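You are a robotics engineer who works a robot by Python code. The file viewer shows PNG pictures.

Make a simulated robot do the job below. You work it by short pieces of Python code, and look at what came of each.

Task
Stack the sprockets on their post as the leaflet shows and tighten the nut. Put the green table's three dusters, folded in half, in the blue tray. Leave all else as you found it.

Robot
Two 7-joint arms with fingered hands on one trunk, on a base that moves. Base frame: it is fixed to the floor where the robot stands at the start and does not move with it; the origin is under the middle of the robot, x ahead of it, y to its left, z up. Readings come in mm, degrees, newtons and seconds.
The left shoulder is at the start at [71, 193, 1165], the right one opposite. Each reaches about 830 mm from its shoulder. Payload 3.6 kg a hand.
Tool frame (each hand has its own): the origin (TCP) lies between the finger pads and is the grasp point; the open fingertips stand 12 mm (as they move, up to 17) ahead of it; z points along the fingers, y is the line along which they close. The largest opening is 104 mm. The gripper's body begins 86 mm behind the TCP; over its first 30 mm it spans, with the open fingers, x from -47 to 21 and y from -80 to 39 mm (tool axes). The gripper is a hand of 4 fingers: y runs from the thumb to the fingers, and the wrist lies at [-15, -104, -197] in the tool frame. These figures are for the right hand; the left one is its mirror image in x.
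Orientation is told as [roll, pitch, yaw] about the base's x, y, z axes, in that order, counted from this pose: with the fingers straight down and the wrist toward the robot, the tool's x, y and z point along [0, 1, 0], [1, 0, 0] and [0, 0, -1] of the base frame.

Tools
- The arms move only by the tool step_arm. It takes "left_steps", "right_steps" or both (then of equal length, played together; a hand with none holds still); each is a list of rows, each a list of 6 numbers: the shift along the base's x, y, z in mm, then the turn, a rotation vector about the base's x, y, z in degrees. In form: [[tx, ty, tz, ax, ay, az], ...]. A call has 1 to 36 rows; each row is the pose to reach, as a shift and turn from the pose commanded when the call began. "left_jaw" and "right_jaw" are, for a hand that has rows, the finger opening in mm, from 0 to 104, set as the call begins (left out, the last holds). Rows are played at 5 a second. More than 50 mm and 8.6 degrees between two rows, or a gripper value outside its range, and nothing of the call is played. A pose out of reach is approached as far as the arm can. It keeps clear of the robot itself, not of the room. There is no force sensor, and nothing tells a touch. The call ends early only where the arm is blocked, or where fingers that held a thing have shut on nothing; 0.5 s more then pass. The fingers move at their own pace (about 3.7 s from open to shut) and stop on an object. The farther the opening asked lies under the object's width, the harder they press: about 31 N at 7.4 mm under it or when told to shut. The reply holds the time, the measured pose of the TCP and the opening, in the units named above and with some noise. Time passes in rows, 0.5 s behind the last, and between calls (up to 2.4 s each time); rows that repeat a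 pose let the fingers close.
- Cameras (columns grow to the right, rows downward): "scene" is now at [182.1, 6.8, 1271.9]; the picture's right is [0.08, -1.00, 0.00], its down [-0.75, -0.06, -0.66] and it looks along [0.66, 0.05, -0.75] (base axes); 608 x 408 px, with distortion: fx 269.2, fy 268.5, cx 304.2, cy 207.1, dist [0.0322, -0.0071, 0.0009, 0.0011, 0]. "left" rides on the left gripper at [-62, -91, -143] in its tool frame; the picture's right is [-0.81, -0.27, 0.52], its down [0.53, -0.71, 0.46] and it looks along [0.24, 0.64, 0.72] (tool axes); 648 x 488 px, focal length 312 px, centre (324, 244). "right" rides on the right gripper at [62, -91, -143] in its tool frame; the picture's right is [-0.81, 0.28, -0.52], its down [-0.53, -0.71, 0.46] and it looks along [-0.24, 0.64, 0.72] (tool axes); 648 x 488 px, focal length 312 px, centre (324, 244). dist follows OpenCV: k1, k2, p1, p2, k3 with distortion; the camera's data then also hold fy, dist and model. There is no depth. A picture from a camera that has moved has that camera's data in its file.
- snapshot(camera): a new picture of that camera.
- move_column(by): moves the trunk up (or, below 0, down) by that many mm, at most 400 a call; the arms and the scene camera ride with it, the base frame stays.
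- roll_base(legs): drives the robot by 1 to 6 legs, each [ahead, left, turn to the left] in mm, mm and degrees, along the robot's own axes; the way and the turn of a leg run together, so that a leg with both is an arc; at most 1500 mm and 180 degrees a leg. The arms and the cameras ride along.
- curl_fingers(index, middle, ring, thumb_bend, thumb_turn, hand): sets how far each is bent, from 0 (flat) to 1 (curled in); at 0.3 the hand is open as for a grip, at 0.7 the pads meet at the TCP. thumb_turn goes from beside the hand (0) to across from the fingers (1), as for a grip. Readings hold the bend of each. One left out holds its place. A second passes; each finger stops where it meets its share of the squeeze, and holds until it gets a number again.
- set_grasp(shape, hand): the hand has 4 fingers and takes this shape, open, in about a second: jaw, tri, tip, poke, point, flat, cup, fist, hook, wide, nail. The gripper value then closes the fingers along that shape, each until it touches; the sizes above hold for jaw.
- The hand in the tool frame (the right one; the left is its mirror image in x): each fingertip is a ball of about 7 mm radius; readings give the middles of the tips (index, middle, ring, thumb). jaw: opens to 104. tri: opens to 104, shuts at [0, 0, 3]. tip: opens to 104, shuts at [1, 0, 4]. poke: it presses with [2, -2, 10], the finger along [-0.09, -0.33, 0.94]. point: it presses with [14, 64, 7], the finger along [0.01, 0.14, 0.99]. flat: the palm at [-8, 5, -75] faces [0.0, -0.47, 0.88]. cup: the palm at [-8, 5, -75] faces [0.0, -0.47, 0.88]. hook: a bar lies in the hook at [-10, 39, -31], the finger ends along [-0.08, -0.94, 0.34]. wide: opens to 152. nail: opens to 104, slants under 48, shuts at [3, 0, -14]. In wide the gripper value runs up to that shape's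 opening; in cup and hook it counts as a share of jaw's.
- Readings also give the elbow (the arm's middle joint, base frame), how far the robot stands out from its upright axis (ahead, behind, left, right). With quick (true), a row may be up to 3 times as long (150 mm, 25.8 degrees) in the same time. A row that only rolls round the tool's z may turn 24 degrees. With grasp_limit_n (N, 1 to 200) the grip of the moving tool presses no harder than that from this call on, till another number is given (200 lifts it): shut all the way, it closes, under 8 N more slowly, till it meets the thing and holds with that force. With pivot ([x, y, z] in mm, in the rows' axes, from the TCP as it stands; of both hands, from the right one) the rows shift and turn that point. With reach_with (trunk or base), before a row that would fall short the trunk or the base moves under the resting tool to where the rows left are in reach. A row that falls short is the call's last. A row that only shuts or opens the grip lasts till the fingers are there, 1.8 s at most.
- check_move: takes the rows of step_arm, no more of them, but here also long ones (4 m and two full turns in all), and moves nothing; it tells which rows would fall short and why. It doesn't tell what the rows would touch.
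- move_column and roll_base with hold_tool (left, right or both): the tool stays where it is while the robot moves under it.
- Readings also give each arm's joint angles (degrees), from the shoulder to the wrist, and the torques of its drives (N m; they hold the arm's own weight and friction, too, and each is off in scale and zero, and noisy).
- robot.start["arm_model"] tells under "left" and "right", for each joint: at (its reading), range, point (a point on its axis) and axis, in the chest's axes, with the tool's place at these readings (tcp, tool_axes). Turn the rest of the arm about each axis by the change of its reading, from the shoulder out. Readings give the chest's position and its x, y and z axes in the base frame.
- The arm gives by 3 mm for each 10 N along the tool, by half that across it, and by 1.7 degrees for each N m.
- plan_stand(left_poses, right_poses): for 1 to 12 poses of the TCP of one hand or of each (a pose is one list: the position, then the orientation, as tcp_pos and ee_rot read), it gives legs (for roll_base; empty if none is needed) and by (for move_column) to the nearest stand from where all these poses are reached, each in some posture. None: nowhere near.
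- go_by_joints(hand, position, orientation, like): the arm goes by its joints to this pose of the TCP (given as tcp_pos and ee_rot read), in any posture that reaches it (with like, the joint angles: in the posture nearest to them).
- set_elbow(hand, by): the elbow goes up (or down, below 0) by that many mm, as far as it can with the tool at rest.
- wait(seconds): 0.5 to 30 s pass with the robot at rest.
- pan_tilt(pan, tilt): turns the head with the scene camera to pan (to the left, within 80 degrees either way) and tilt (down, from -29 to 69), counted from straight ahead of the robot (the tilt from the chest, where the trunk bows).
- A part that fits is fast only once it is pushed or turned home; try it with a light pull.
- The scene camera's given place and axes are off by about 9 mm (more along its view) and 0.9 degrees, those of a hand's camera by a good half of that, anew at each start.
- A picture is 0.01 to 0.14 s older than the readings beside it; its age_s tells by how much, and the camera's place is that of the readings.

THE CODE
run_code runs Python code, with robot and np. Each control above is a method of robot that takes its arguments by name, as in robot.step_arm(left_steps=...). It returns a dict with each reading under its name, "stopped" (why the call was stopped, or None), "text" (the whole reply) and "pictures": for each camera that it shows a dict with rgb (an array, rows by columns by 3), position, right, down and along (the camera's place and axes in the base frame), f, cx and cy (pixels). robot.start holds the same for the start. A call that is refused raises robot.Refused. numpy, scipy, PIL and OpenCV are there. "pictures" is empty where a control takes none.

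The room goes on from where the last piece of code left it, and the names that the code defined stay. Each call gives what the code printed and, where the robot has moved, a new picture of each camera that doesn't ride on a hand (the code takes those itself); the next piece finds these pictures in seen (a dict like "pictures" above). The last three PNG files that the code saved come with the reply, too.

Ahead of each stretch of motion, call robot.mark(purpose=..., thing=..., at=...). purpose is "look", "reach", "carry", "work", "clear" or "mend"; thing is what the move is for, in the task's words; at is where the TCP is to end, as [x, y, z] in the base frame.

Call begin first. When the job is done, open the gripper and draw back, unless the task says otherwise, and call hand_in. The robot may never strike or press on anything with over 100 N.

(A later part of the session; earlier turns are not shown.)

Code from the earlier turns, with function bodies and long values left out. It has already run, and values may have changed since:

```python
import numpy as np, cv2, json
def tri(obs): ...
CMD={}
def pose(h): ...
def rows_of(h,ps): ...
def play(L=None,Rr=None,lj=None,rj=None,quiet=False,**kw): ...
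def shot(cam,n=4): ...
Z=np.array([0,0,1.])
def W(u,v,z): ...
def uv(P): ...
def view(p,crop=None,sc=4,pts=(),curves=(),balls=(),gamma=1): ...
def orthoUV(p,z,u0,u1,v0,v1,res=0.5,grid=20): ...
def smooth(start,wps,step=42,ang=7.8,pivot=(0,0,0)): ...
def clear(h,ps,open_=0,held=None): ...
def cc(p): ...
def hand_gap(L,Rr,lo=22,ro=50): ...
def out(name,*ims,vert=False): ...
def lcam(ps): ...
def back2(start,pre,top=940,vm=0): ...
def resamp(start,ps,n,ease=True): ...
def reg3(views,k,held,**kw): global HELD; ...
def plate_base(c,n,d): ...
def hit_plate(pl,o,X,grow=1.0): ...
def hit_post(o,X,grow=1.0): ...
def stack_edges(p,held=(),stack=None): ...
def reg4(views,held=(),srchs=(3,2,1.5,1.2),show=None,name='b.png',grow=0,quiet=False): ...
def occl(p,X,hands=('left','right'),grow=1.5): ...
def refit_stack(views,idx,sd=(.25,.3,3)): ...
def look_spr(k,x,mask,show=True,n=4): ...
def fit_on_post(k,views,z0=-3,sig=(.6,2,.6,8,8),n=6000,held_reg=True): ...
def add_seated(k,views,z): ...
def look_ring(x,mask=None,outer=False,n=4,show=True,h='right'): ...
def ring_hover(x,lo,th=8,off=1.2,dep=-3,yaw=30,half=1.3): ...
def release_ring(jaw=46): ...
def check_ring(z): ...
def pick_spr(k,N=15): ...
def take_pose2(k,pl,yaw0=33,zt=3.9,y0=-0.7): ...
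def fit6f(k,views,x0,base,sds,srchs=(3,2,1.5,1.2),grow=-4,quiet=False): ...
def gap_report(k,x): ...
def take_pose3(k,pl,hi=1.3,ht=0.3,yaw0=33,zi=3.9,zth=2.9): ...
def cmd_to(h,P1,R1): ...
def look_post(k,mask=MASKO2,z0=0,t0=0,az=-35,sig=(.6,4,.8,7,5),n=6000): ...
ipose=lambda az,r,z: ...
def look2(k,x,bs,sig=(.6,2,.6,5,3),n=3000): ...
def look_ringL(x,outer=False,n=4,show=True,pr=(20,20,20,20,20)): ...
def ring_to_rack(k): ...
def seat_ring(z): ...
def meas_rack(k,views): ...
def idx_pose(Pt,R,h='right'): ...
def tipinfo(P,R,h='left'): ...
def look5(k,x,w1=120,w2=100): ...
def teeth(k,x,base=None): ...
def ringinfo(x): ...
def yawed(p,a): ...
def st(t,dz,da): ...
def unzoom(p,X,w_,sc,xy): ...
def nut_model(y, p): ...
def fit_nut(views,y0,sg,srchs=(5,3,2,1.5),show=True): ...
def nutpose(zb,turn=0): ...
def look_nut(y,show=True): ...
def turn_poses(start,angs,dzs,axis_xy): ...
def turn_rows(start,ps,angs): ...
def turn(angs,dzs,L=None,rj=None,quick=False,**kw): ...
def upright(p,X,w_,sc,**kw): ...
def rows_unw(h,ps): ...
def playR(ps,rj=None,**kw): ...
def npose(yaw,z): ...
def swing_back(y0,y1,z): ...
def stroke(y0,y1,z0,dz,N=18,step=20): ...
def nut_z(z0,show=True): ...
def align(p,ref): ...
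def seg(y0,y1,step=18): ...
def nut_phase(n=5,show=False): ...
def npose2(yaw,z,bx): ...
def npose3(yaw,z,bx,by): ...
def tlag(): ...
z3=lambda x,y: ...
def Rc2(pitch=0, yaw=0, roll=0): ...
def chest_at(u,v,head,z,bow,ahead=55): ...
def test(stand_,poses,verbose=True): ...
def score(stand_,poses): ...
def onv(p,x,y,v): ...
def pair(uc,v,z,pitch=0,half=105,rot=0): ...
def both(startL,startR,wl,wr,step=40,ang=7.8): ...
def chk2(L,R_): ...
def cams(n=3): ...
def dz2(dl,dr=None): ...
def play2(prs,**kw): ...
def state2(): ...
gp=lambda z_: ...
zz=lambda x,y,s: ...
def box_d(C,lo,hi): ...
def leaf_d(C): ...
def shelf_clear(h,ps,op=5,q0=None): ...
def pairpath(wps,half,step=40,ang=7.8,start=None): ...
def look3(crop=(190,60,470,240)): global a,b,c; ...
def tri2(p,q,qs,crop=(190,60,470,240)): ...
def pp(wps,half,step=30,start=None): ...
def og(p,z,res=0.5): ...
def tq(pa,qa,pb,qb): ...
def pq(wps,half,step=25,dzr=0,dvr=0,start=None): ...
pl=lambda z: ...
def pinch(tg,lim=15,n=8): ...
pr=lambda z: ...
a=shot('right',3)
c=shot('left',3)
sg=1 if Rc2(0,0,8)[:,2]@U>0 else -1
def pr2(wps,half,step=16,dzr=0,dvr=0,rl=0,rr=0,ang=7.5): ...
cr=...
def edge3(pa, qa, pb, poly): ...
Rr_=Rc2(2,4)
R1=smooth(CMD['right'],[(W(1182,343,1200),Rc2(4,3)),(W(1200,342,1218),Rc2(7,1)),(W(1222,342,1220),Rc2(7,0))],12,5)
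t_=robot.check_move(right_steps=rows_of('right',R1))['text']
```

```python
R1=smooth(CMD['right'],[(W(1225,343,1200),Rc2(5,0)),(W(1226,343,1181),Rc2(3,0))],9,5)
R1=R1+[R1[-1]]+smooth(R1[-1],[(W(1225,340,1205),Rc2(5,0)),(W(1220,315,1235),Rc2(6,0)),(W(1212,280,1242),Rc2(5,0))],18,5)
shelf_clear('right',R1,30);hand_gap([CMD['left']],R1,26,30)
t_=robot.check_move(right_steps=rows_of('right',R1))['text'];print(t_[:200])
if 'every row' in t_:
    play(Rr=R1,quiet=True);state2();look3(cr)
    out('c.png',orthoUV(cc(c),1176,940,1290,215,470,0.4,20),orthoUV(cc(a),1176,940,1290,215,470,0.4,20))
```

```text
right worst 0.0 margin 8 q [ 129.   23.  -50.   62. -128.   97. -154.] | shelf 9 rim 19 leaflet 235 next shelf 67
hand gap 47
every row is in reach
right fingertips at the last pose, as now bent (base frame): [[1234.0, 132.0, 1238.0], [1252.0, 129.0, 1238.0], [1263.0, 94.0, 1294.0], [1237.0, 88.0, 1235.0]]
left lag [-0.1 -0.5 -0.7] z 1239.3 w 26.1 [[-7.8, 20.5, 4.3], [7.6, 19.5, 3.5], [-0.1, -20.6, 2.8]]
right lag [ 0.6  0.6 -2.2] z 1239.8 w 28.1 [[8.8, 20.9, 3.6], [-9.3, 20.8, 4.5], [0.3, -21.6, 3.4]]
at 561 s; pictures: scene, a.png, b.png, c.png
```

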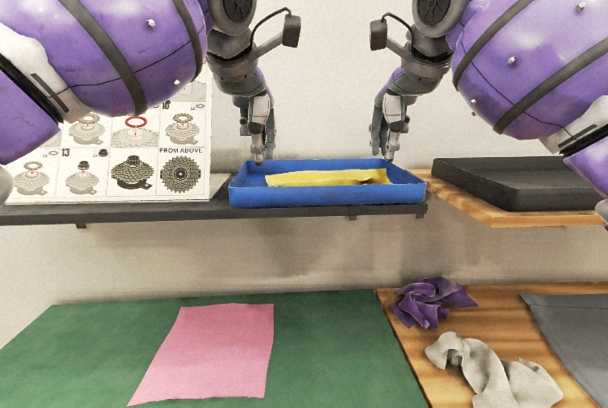

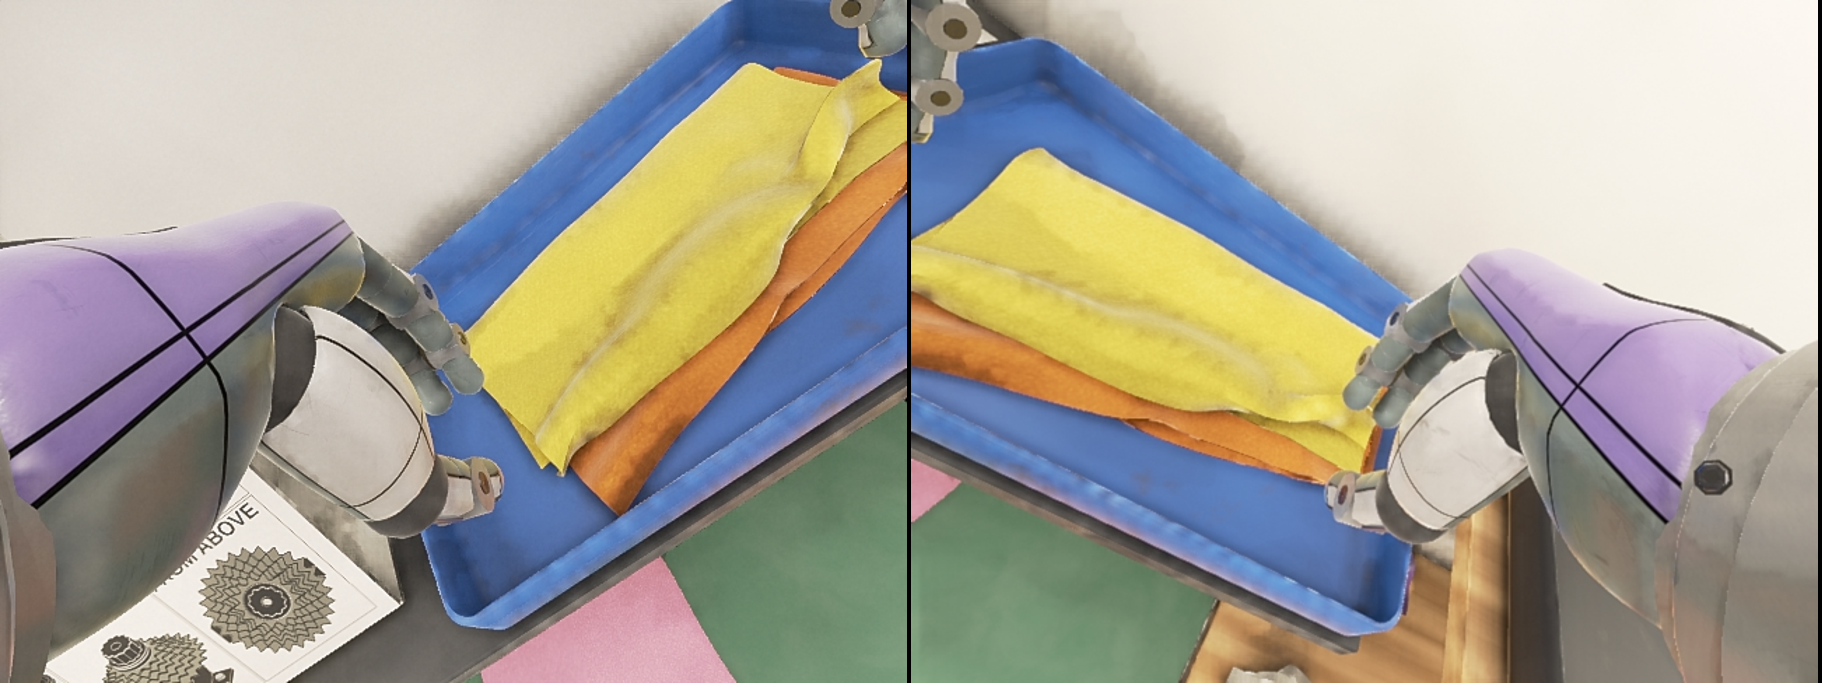

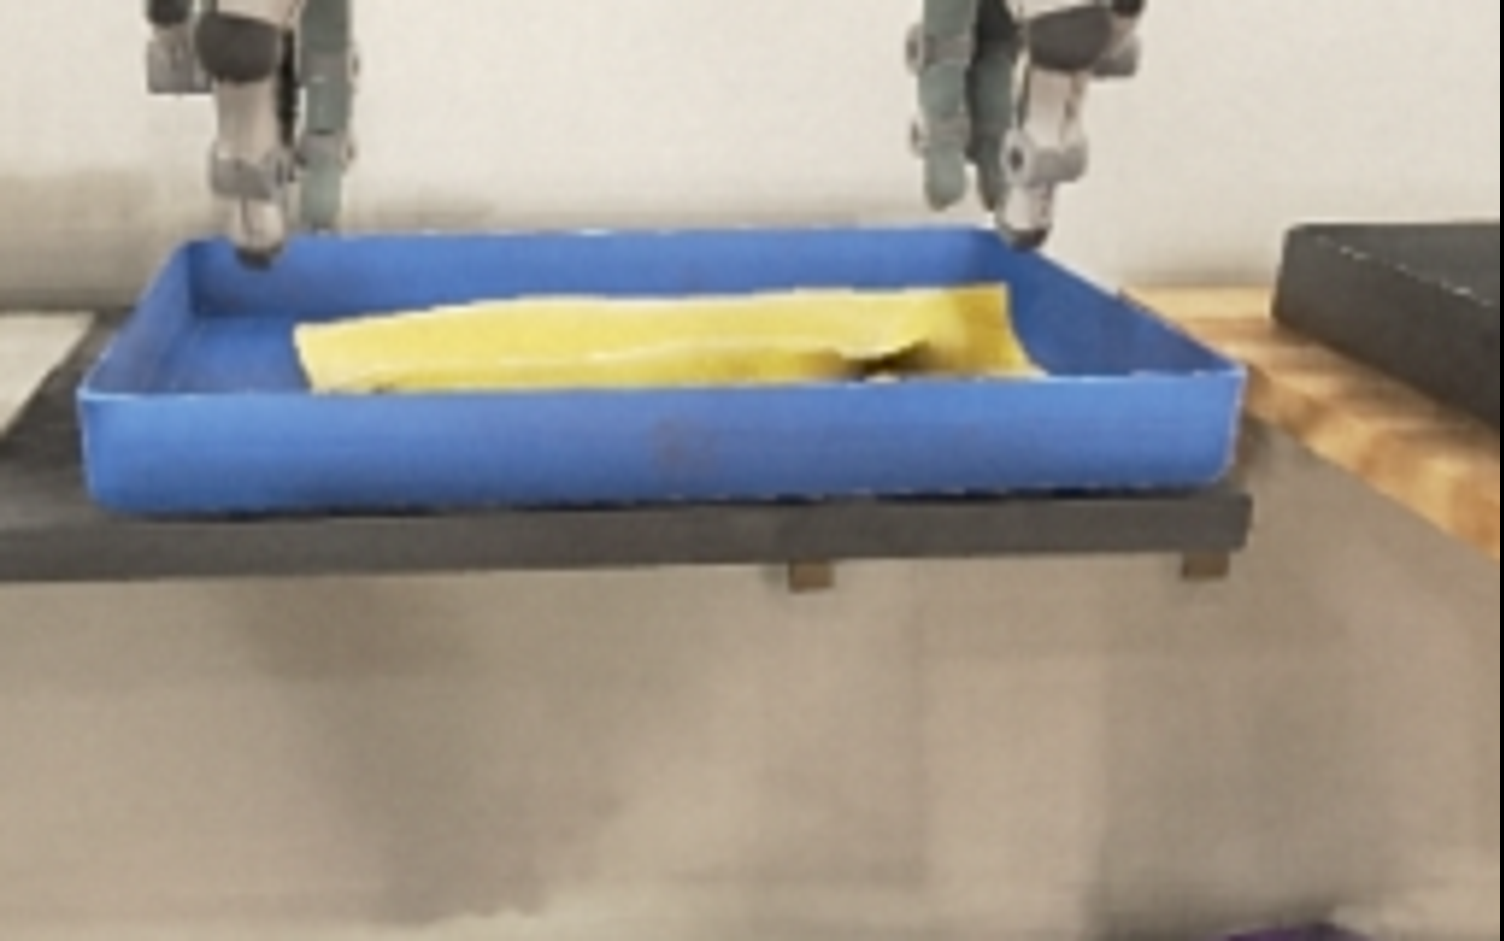

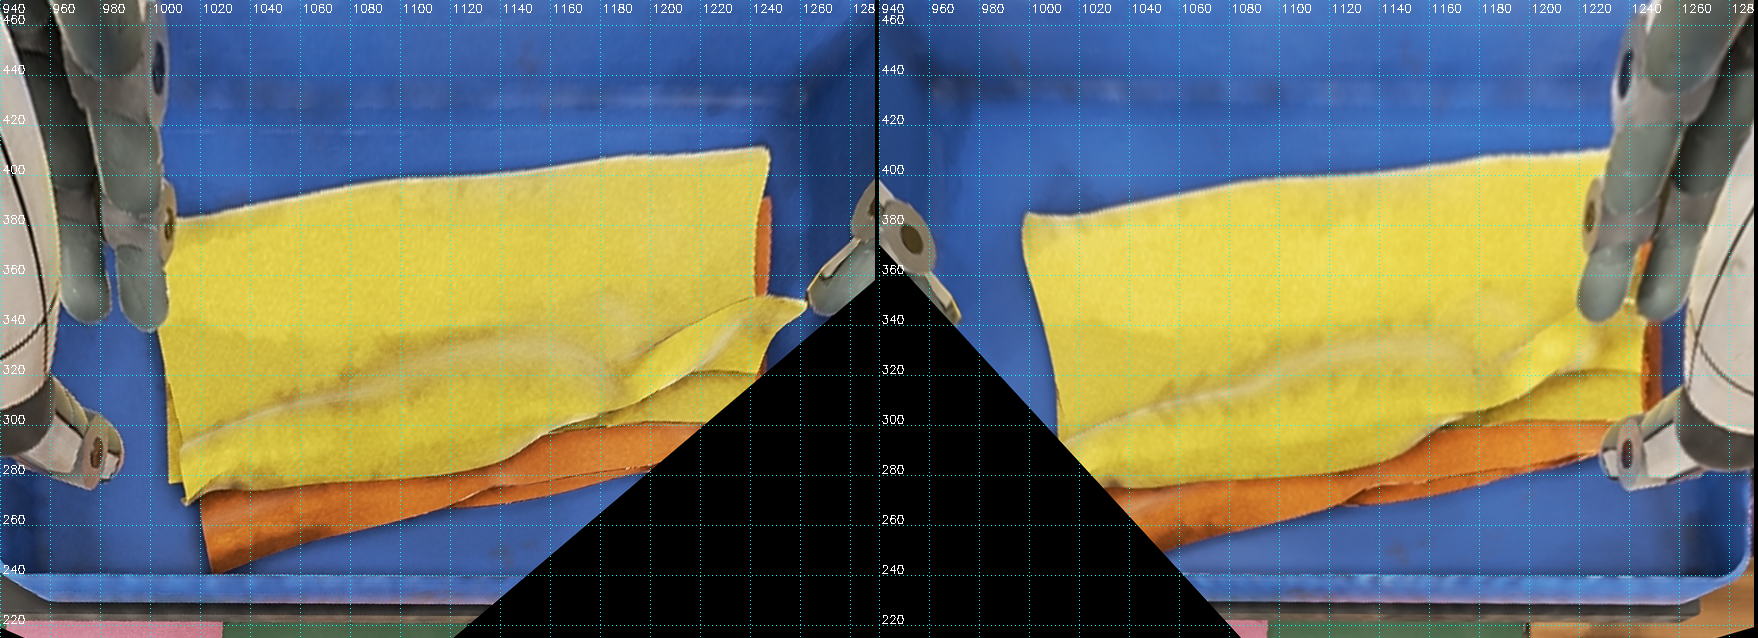

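```python
robot.mark(purpose="reach",thing="pink duster",at=W(863,203,852).tolist())
L,R_=pq([(1098,185,1240,9,-4,1),(1040,152,1170,8,-3,0),(930,155,1020,3,-2,-1),(868,190,900,0,-1,-1),(863,203,852,0,-1,-1)],102,45,dvr=-3);print(len(L))
shelf_clear('left',L,48);shelf_clear('right',R_,48);hand_gap(L,R_,42,48);clear('left',L,42);clear('right',R_,48)
ok=chk2(L,R_)
```

```text
13
left worst 0.1 margin 19 q [ 99.  59. -84.  96.  51. -52.  49.] | shelf 29 rim 38 leaflet 60 next shelf 311
right worst 0.1 margin 5 q [  93.    7.  -77.   80. -151.   82. -109.] | shelf 34 rim 41 leaflet 140 next shelf 104
hand gap 24
clear hand-rack 124 hand-table 41 hand-post 143 | disc-rack 999 disc-post 999
clear hand-rack 216 hand-table 41 hand-post 140 | disc-rack 999 disc-post 999
every row is in reach
at 561 s; pictures: scene
```

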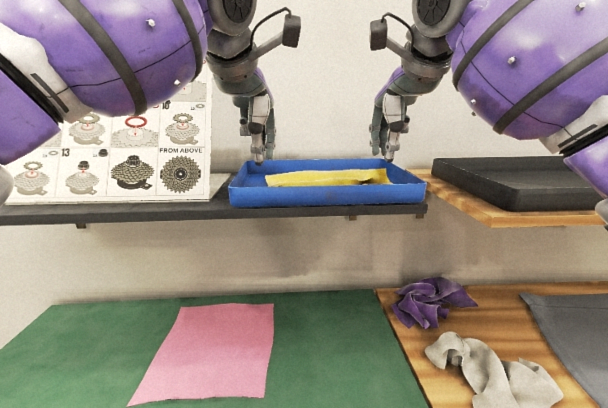

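```python
play(L=L,Rr=R_,lj=42,rj=48,quiet=True);state2();look3((100,250,400,408))
out('c.png',orthoUV(cc(c),802,700,1030,130,300,0.4,20),orthoUV(cc(a),802,700,1030,130,300,0.4,20))
```

```text
left lag [ 0.3 -0.3 -1. ] z 851.0 w 40.6 [[-9.7, 28.7, 4.1], [7.4, 27.4, 3.9], [0.7, -29.4, 2.5]]
right lag [-0.2  1.4 -1.8] z 850.2 w 46.8 [[9.2, 31.6, 3.5], [-9.4, 31.3, 3.6], [-0.1, -31.9, 3.0]]
at 564 s; pictures: scene, a.png, b.png, c.png
```

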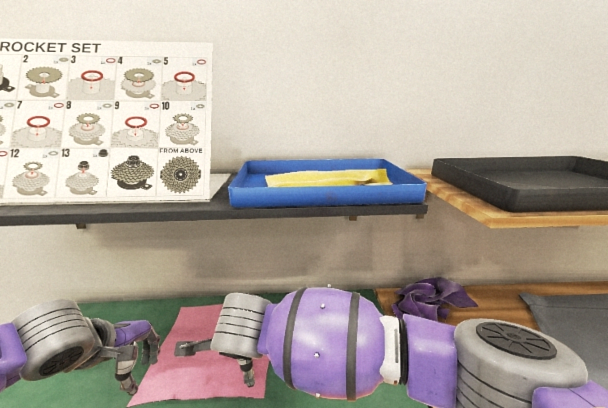

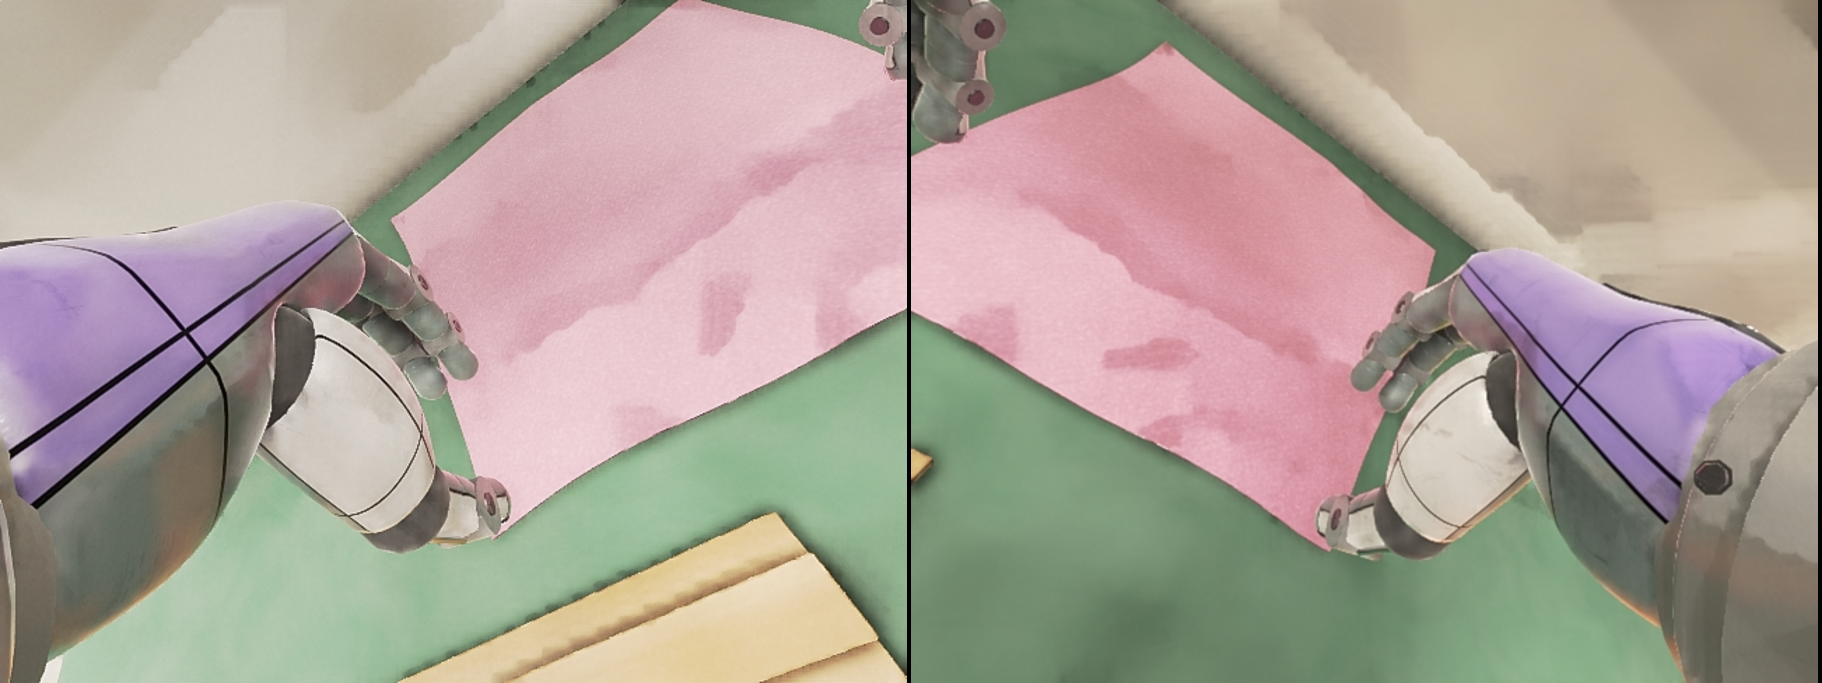

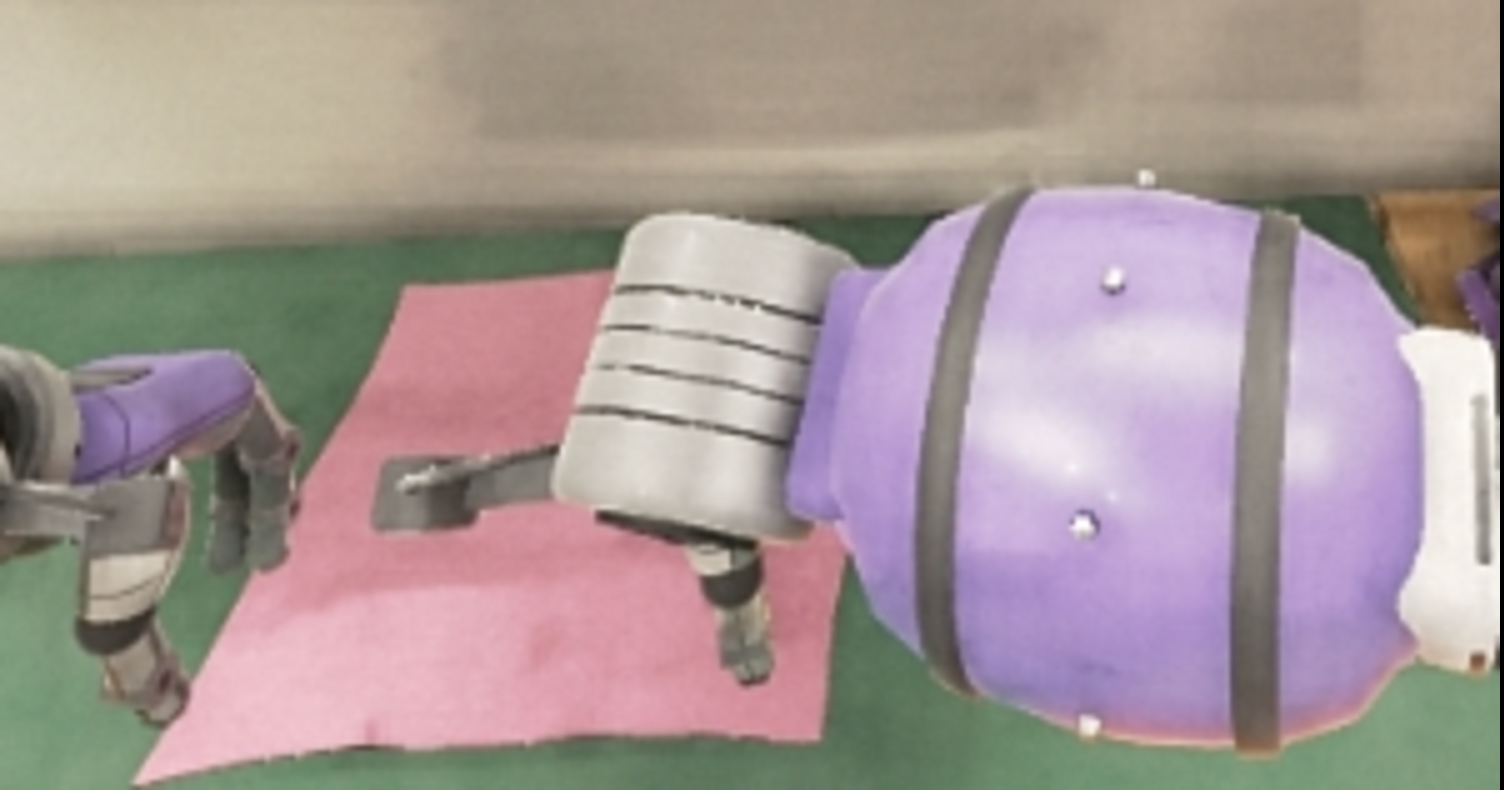

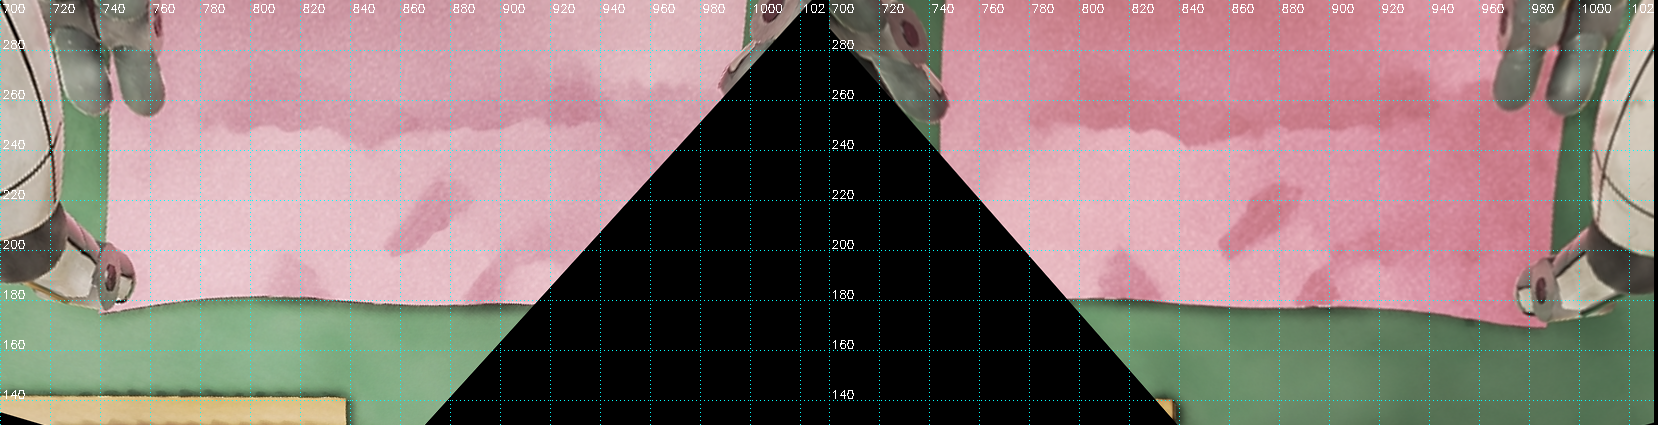

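```python
robot.mark(purpose="reach",thing="pink duster",at=W(865,206,812).tolist())
Rl=Rc2(0.3,-1);Rr_=Rc2(0.5,-1)
pl=lambda z:(W(764,208.5,z),Rl);pr=lambda z:(W(966,204,z),Rr_)
play(L=[(W(763,206,834),Rl),pl(821),pl(814),pl(810.5),pl(809)],Rr=[(W(966,202,834),Rr_),pr(821),pr(814),pr(810.5),pr(808.5)],quiet=True);state2()
try: play(L=[CMD['left']]*5,Rr=[CMD['right']]*5,lj=20,rj=20,quiet=True,grasp_limit_n=20)
except RuntimeError as e: print(e)
state2();a=shot('right',3);c=shot('left',3);out('a.png',view(c,(190,180,450,420),3.4,gamma=1.2),view(a,(200,180,460,420),3.4,gamma=1.2))
```

```text
left lag [0.4 0.2 4.2] z 813.2 w 42.5 [[-8.3, 28.7, 4.6], [7.4, 27.4, 3.9], [0.7, -29.4, 2.5]]
right lag [0.3 1.3 3.6] z 812.1 w 48.8 [[8.8, 32.0, 4.0], [-9.4, 31.3, 3.6], [-1.4, -32.3, 3.9]]
left lag [0.3 1.1 3.8] z 812.8 w 11.7 [[-8.2, 11.9, 3.7], [8.6, 12.0, 3.0], [0.0, -10.1, 2.3]]
right lag [0.2 3.4 3.7] z 812.2 w 9.0 [[9.1, 10.2, 3.6], [-8.7, 10.2, 2.7], [0.8, -10.1, 1.6]]
at 568 s; pictures: scene, a.png
```

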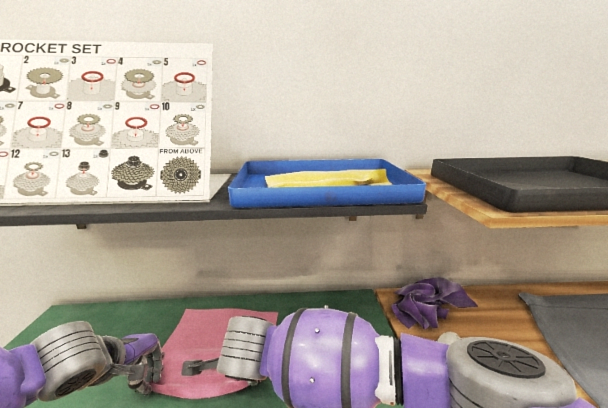

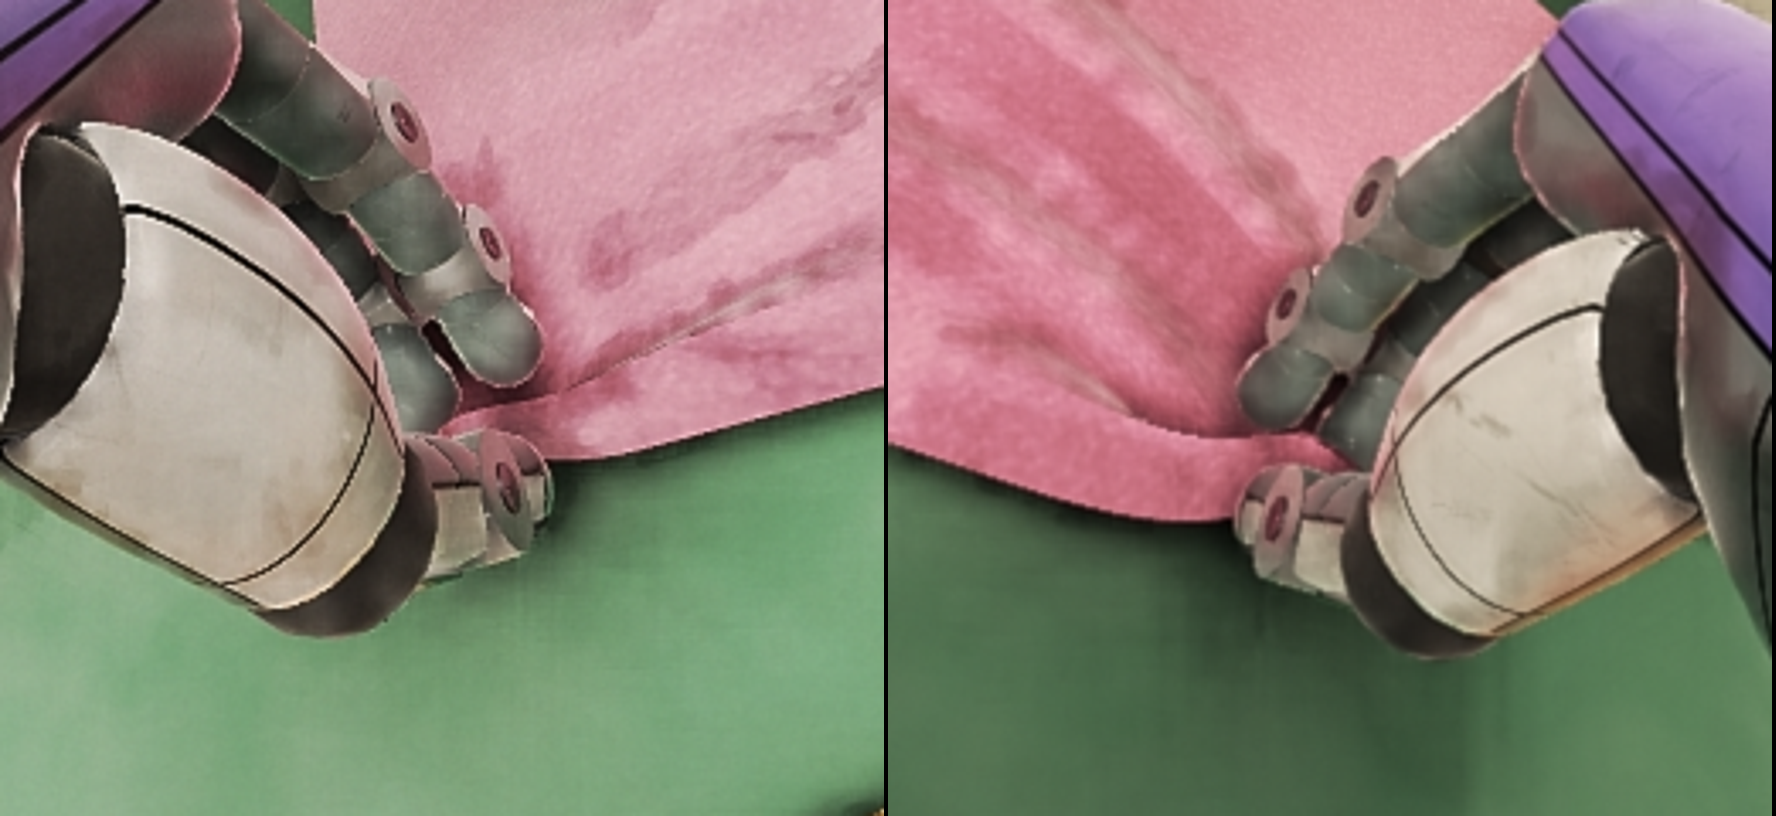

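```python
pinch({'left':pl(810.3),'right':pr(810)},lim=15,n=4);state2()
robot.mark(purpose="carry",thing="pink duster",at=W(866,200,862).tolist())
L,R_=both(CMD['left'],CMD['right'],[pl(830),(W(764,202,862),Rc2(1,-1))],[pr(830),(W(967,199,862),Rc2(1,-1))],14,6)
try: play(L=L,Rr=R_,quiet=True)
except RuntimeError as e: print(e)
state2();look3((100,250,400,408))
```

```text
left lag [0.4 1.1 2.7] z 813.0 w 6.6 [[-7.9, 10.8, 3.9], [8.5, 6.8, 2.3], [-0.8, -3.0, -0.6]]
right lag [-1.1  2.2  2.5] z 812.5 w 4.3 [[9.0, 6.3, 3.8], [-8.1, 8.6, 3.3], [-0.3, -5.7, 1.2]]
left lag [-0.1 -0.7 -1. ] z 861.0 w 3.9 [[-9.1, 8.7, 4.3], [9.0, 7.3, 2.5], [-1.2, -3.2, 1.5]]
right lag [ 0.5  1.  -1.6] z 860.4 w 3.5 [[8.0, 5.9, 3.7], [-8.1, 8.6, 3.3], [0.3, -6.1, 1.9]]
at 571 s; pictures: scene, a.png, b.png
```

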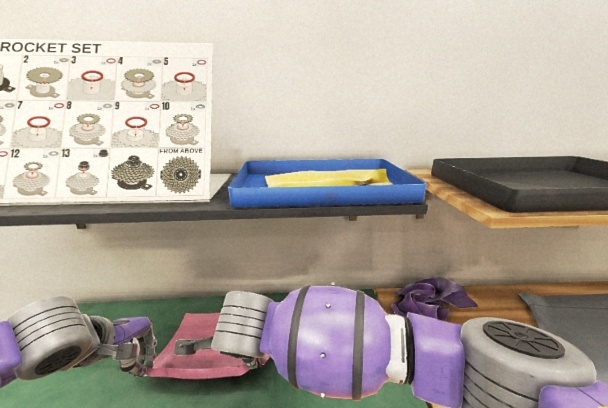

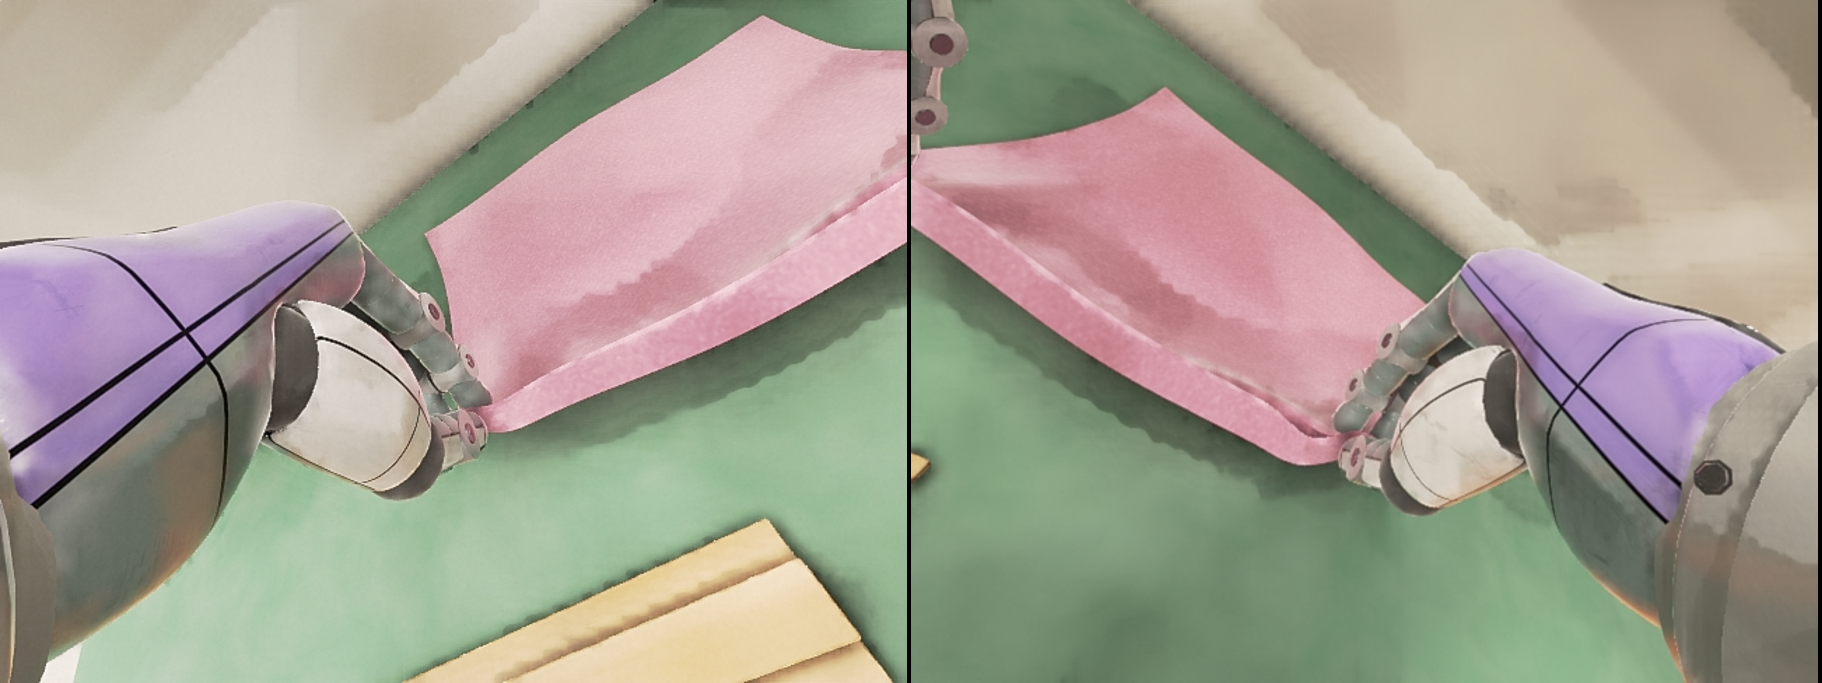

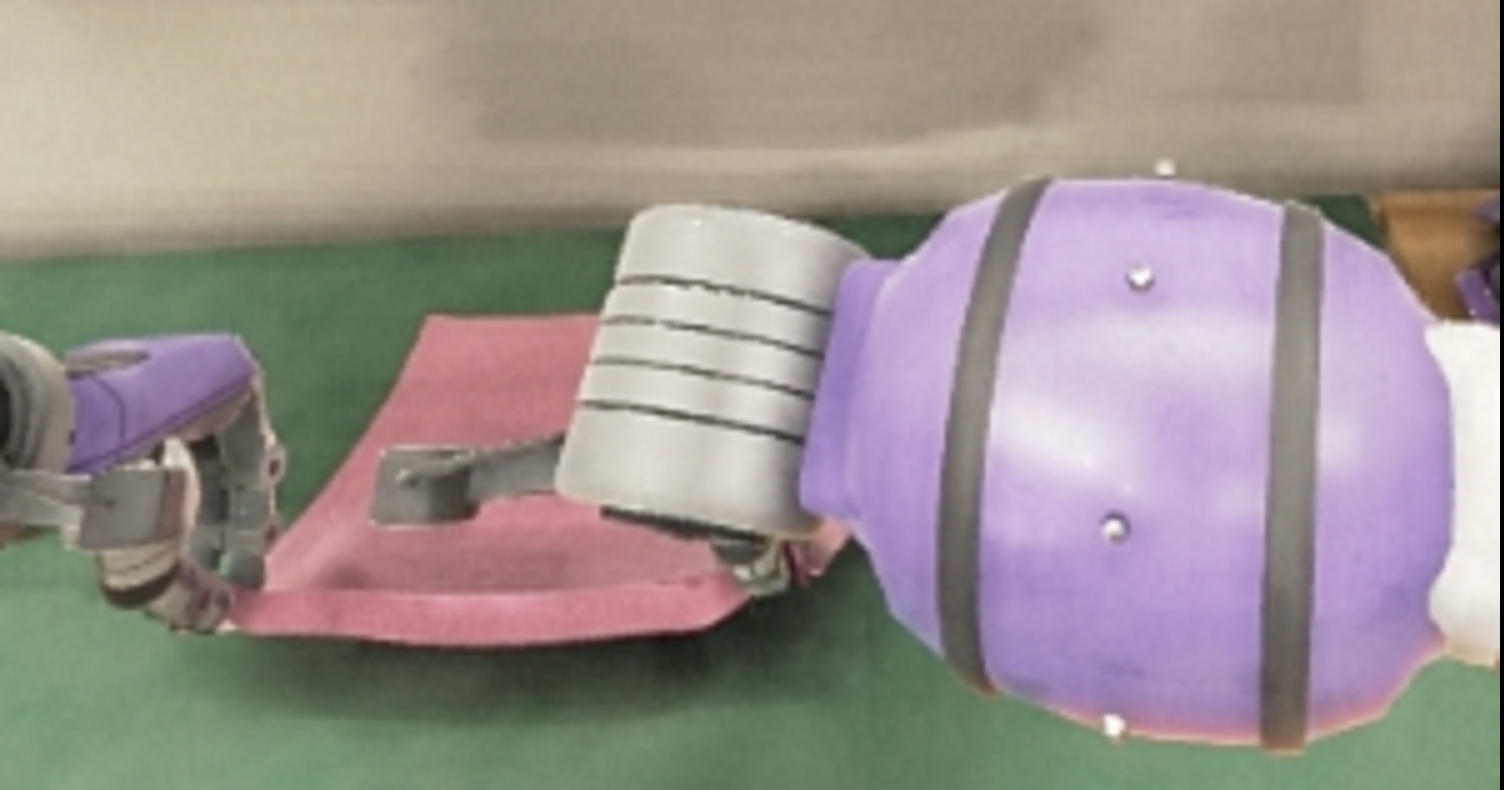

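```python
robot.mark(purpose="carry",thing="pink duster",at=W(1118,200,1352).tolist())
wps=[(868,180,950,3),(882,158,1050,10),(965,150,1155,14),(1075,158,1270,17),(1114,185,1335,18),(1118,200,1352,18)]
wl=[];wr=[]
for i,w in enumerate(wps):
    l,r=pair(*w,102);k=(i+1)/len(wps)
    wl.append((l[0],Rc2(w[3],-1-4*k,-sg*2*k)));wr.append((r[0],Rc2(w[3],-1+3*k,sg*3*k)))
L,R_=both(CMD['left'],CMD['right'],wl[:-1],wr[:-1],34,7)
L2,R2=both(wl[-2],wr[-2],wl[-1:],wr[-1:],9,7);L+=L2;R_+=R2;print(len(L))
shelf_clear('left',L);shelf_clear('right',R_);hand_gap(L,R_,5,5)
if chk2(L,R_):
    play(L=L,Rr=R_,quiet=True);state2()
    for k in range(3): cams(3)
    cr=(200,40,480,270);look3(cr)
```

```text
20
left worst 0.1 margin 18 q [150.  16. -70.  73.  66. -93.  48.] | shelf 44 rim 70 leaflet 83 next shelf 332
right worst 0.1 margin 12 q [ 143.   34.  -58.   81. -118.   99. -145.] | shelf 45 rim 55 leaflet 107 next shelf 152
hand gap 24
every row is in reach
left lag [ 0.1 -0.6 -1. ] z 1351.0 w 3.5 [[-9.1, 8.7, 4.3], [8.8, 6.0, 3.3], [-1.2, -3.2, 1.5]]
right lag [ 0.5  1.3 -1.6] z 1350.4 w 3.5 [[7.6, 6.6, 4.1], [-8.1, 8.6, 3.3], [-0.6, -5.4, 1.3]]
at 577 s; pictures: scene, a.png, b.png
```

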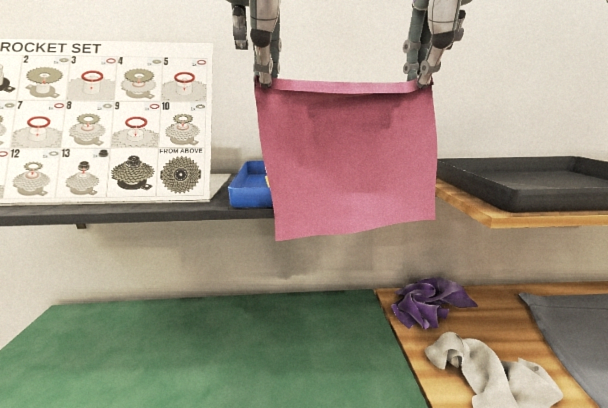

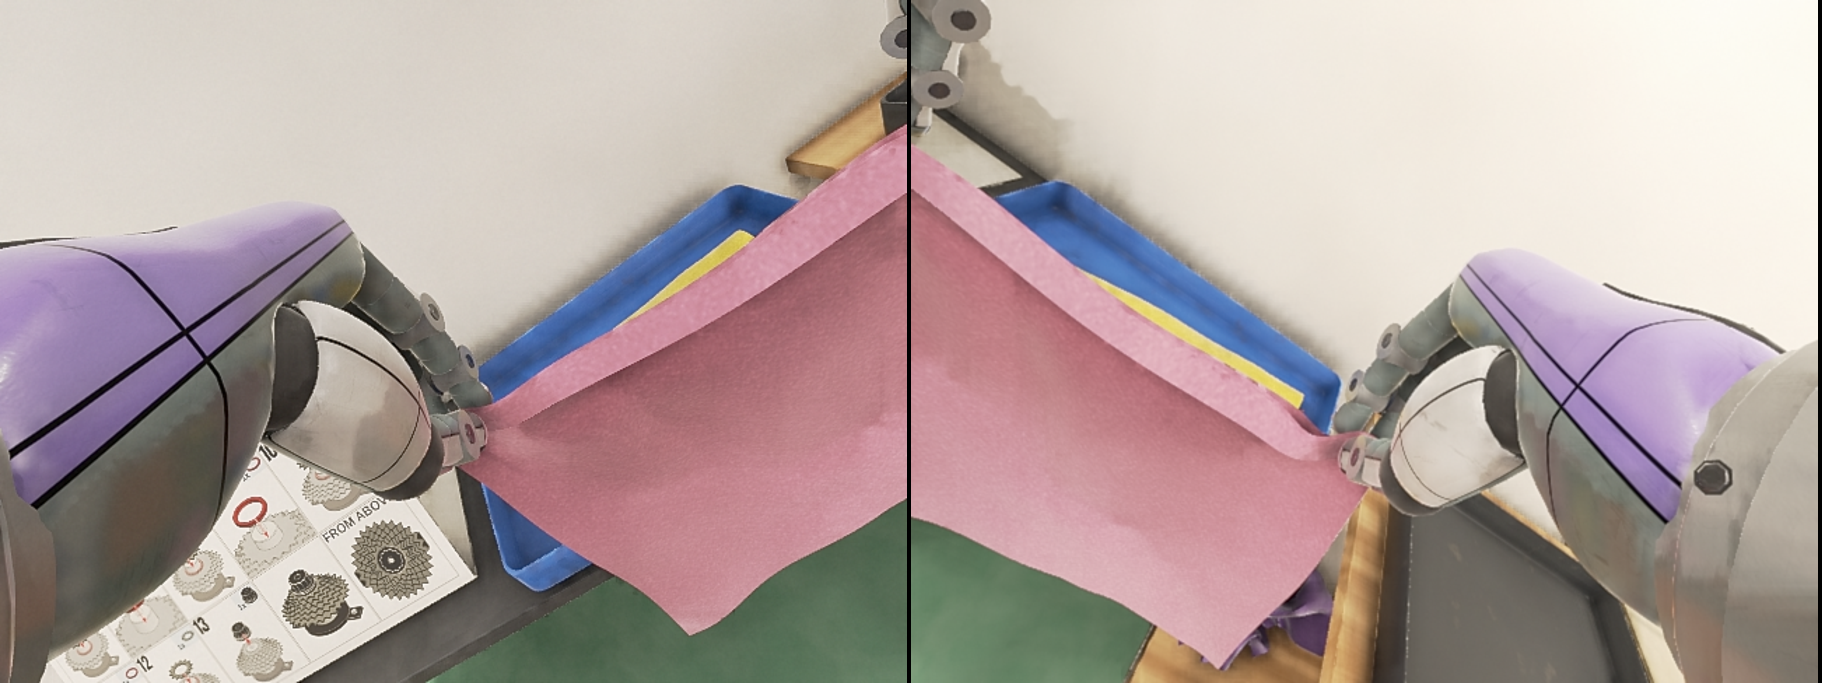

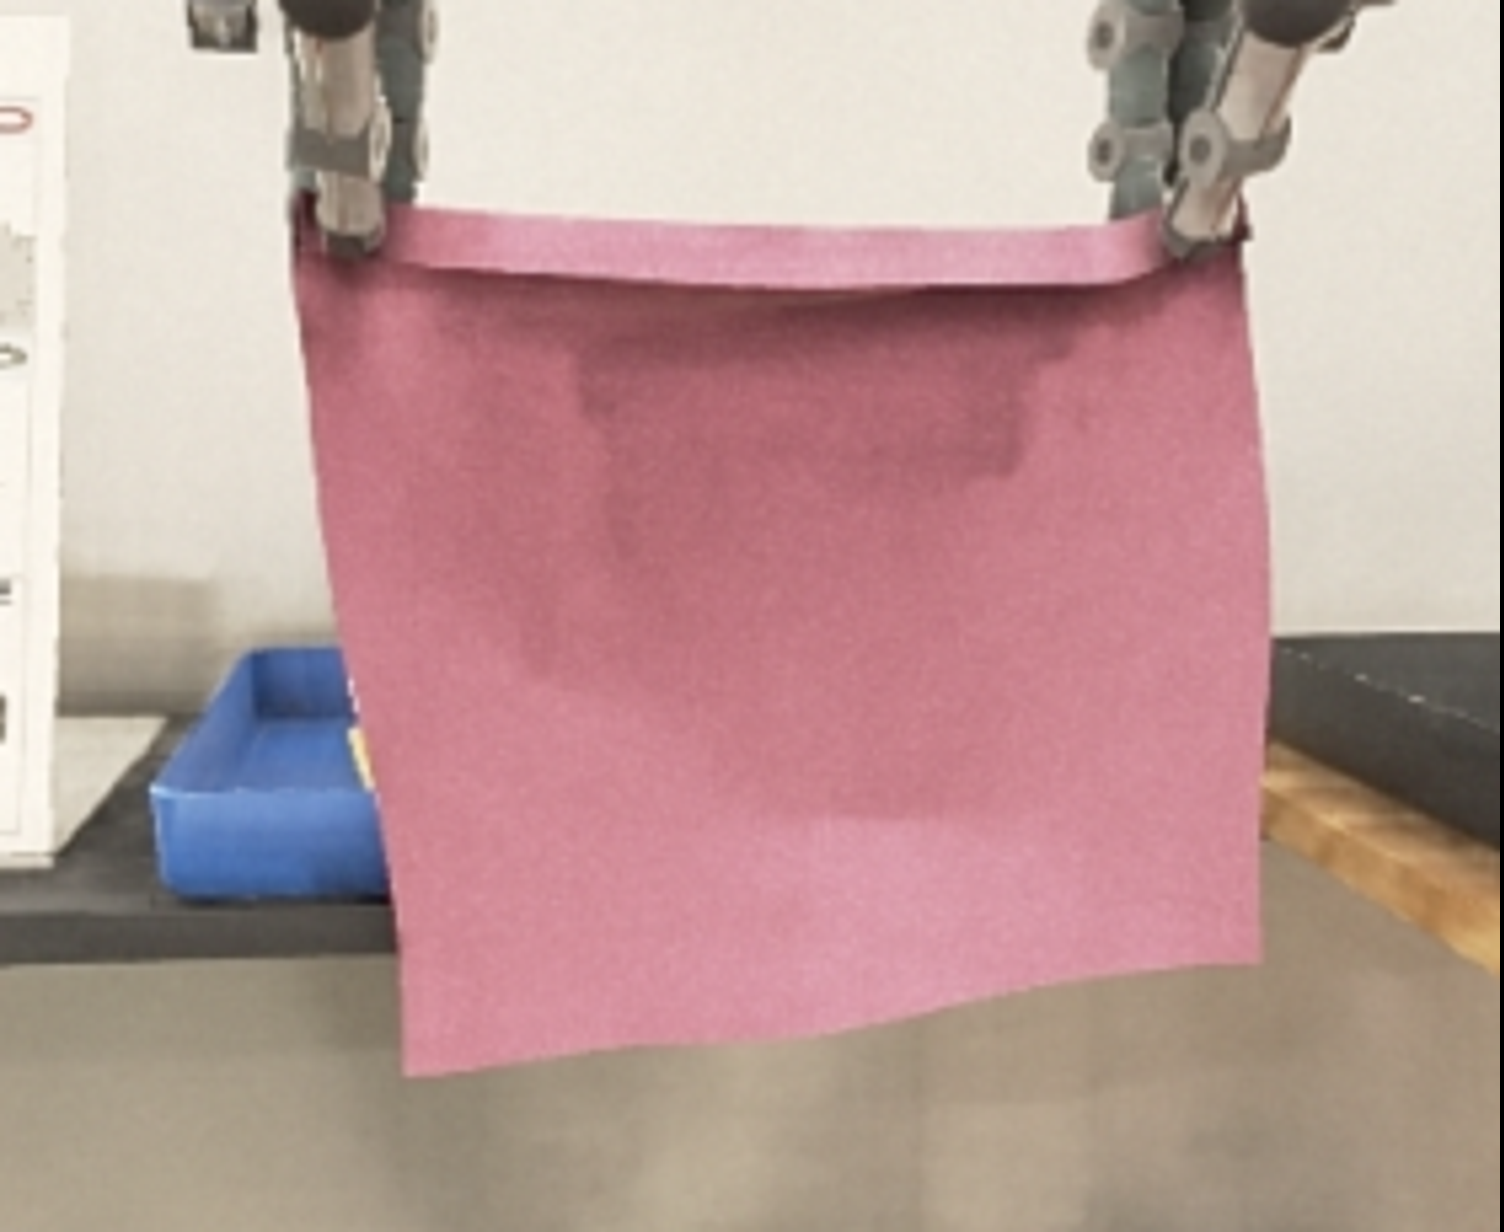

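```python
tri2(c,(690,636),(403,1078),cr);tri2(a,(1221-911,670),(1262,963),cr);print(uv(pose('left')[0]).round(0),uv(pose('right')[0]).round(0))
```

```text
[1020.  189. 1121.] [0.1, 0.1]
[1267.  180. 1153.] [0.8, 0.8]
[1016.  199. 1351.] [1220.  201. 1350.]
at 577 s; pictures: none, as the robot has not moved
```

```python
robot.mark(purpose="carry",thing="pink duster",at=W(1116,374,1358).tolist())
L,R_=pr2([(1116,212,1353,18),(1116,280,1357,24),(1116,340,1361,31),(1116,374,1358,36)],100.5,11,dzr=-23,rr=6);print(len(L));hand_gap(L,R_,5,5)
# the right hand goes down first, before the cloth meets the rim
L,R_=both(CMD['left'],CMD['right'],[(W(1015.5,204,1352),CMD['left'][1])],[(W(1216.5,204,1330),Rc2(18,2,sg*6))],8,5)
shelf_clear('left',L);shelf_clear('right',R_)
wl=[];wr=[]
for w in [(1116,280,1357,24),(1116,340,1361,31),(1116,374,1358,36)]:
    l,r=pair(*w,100.5);wl.append((l[0],Rc2(w[3],-5,-sg*2)));wr.append((r[0]-23*Z,Rc2(w[3],2,sg*6)))
L2,R2=both(L[-1],R_[-1],wl,wr,11,7);L+=L2;R_+=R2;print(len(L));hand_gap(L,R_,5,5)
shelf_clear('left',L);shelf_clear('right',R_)
if chk2(L,R_):
    play(L=L,Rr=R_,quiet=True);state2();look3(cr)
```

```text
18
hand gap 28
left worst 0.0 margin 21 q [149.  16. -69.  72.  65. -93.  47.] | shelf 181 rim 149 leaflet 117 next shelf 333
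right worst 0.1 margin 18 q [ 143.   36.  -64.   85. -117.   97. -143.] | shelf 159 rim 128 leaflet 300 next shelf 151
19
hand gap 22
left worst 0.0 margin 21 q [144.   2. -73.  35.  52. -58.  33.] | shelf 179 rim 146 leaflet 59 next shelf 307
right worst 0.1 margin 18 q [ 137.   24.  -68.   55. -133.   62. -150.] | shelf 157 rim 123 leaflet 230 next shelf 151
every row is in reach
left lag [ 0.   0.2 -1.5] z 1356.5 w 3.5 [[-9.1, 8.7, 4.3], [8.8, 6.0, 3.3], [-1.2, -3.2, 1.5]]
right lag [ 0.7  1.2 -1.6] z 1333.4 w 3.5 [[8.2, 6.8, 4.1], [-8.5, 6.3, 2.8], [-0.6, -5.4, 1.3]]
at 581 s; pictures: scene, a.png, b.png
```

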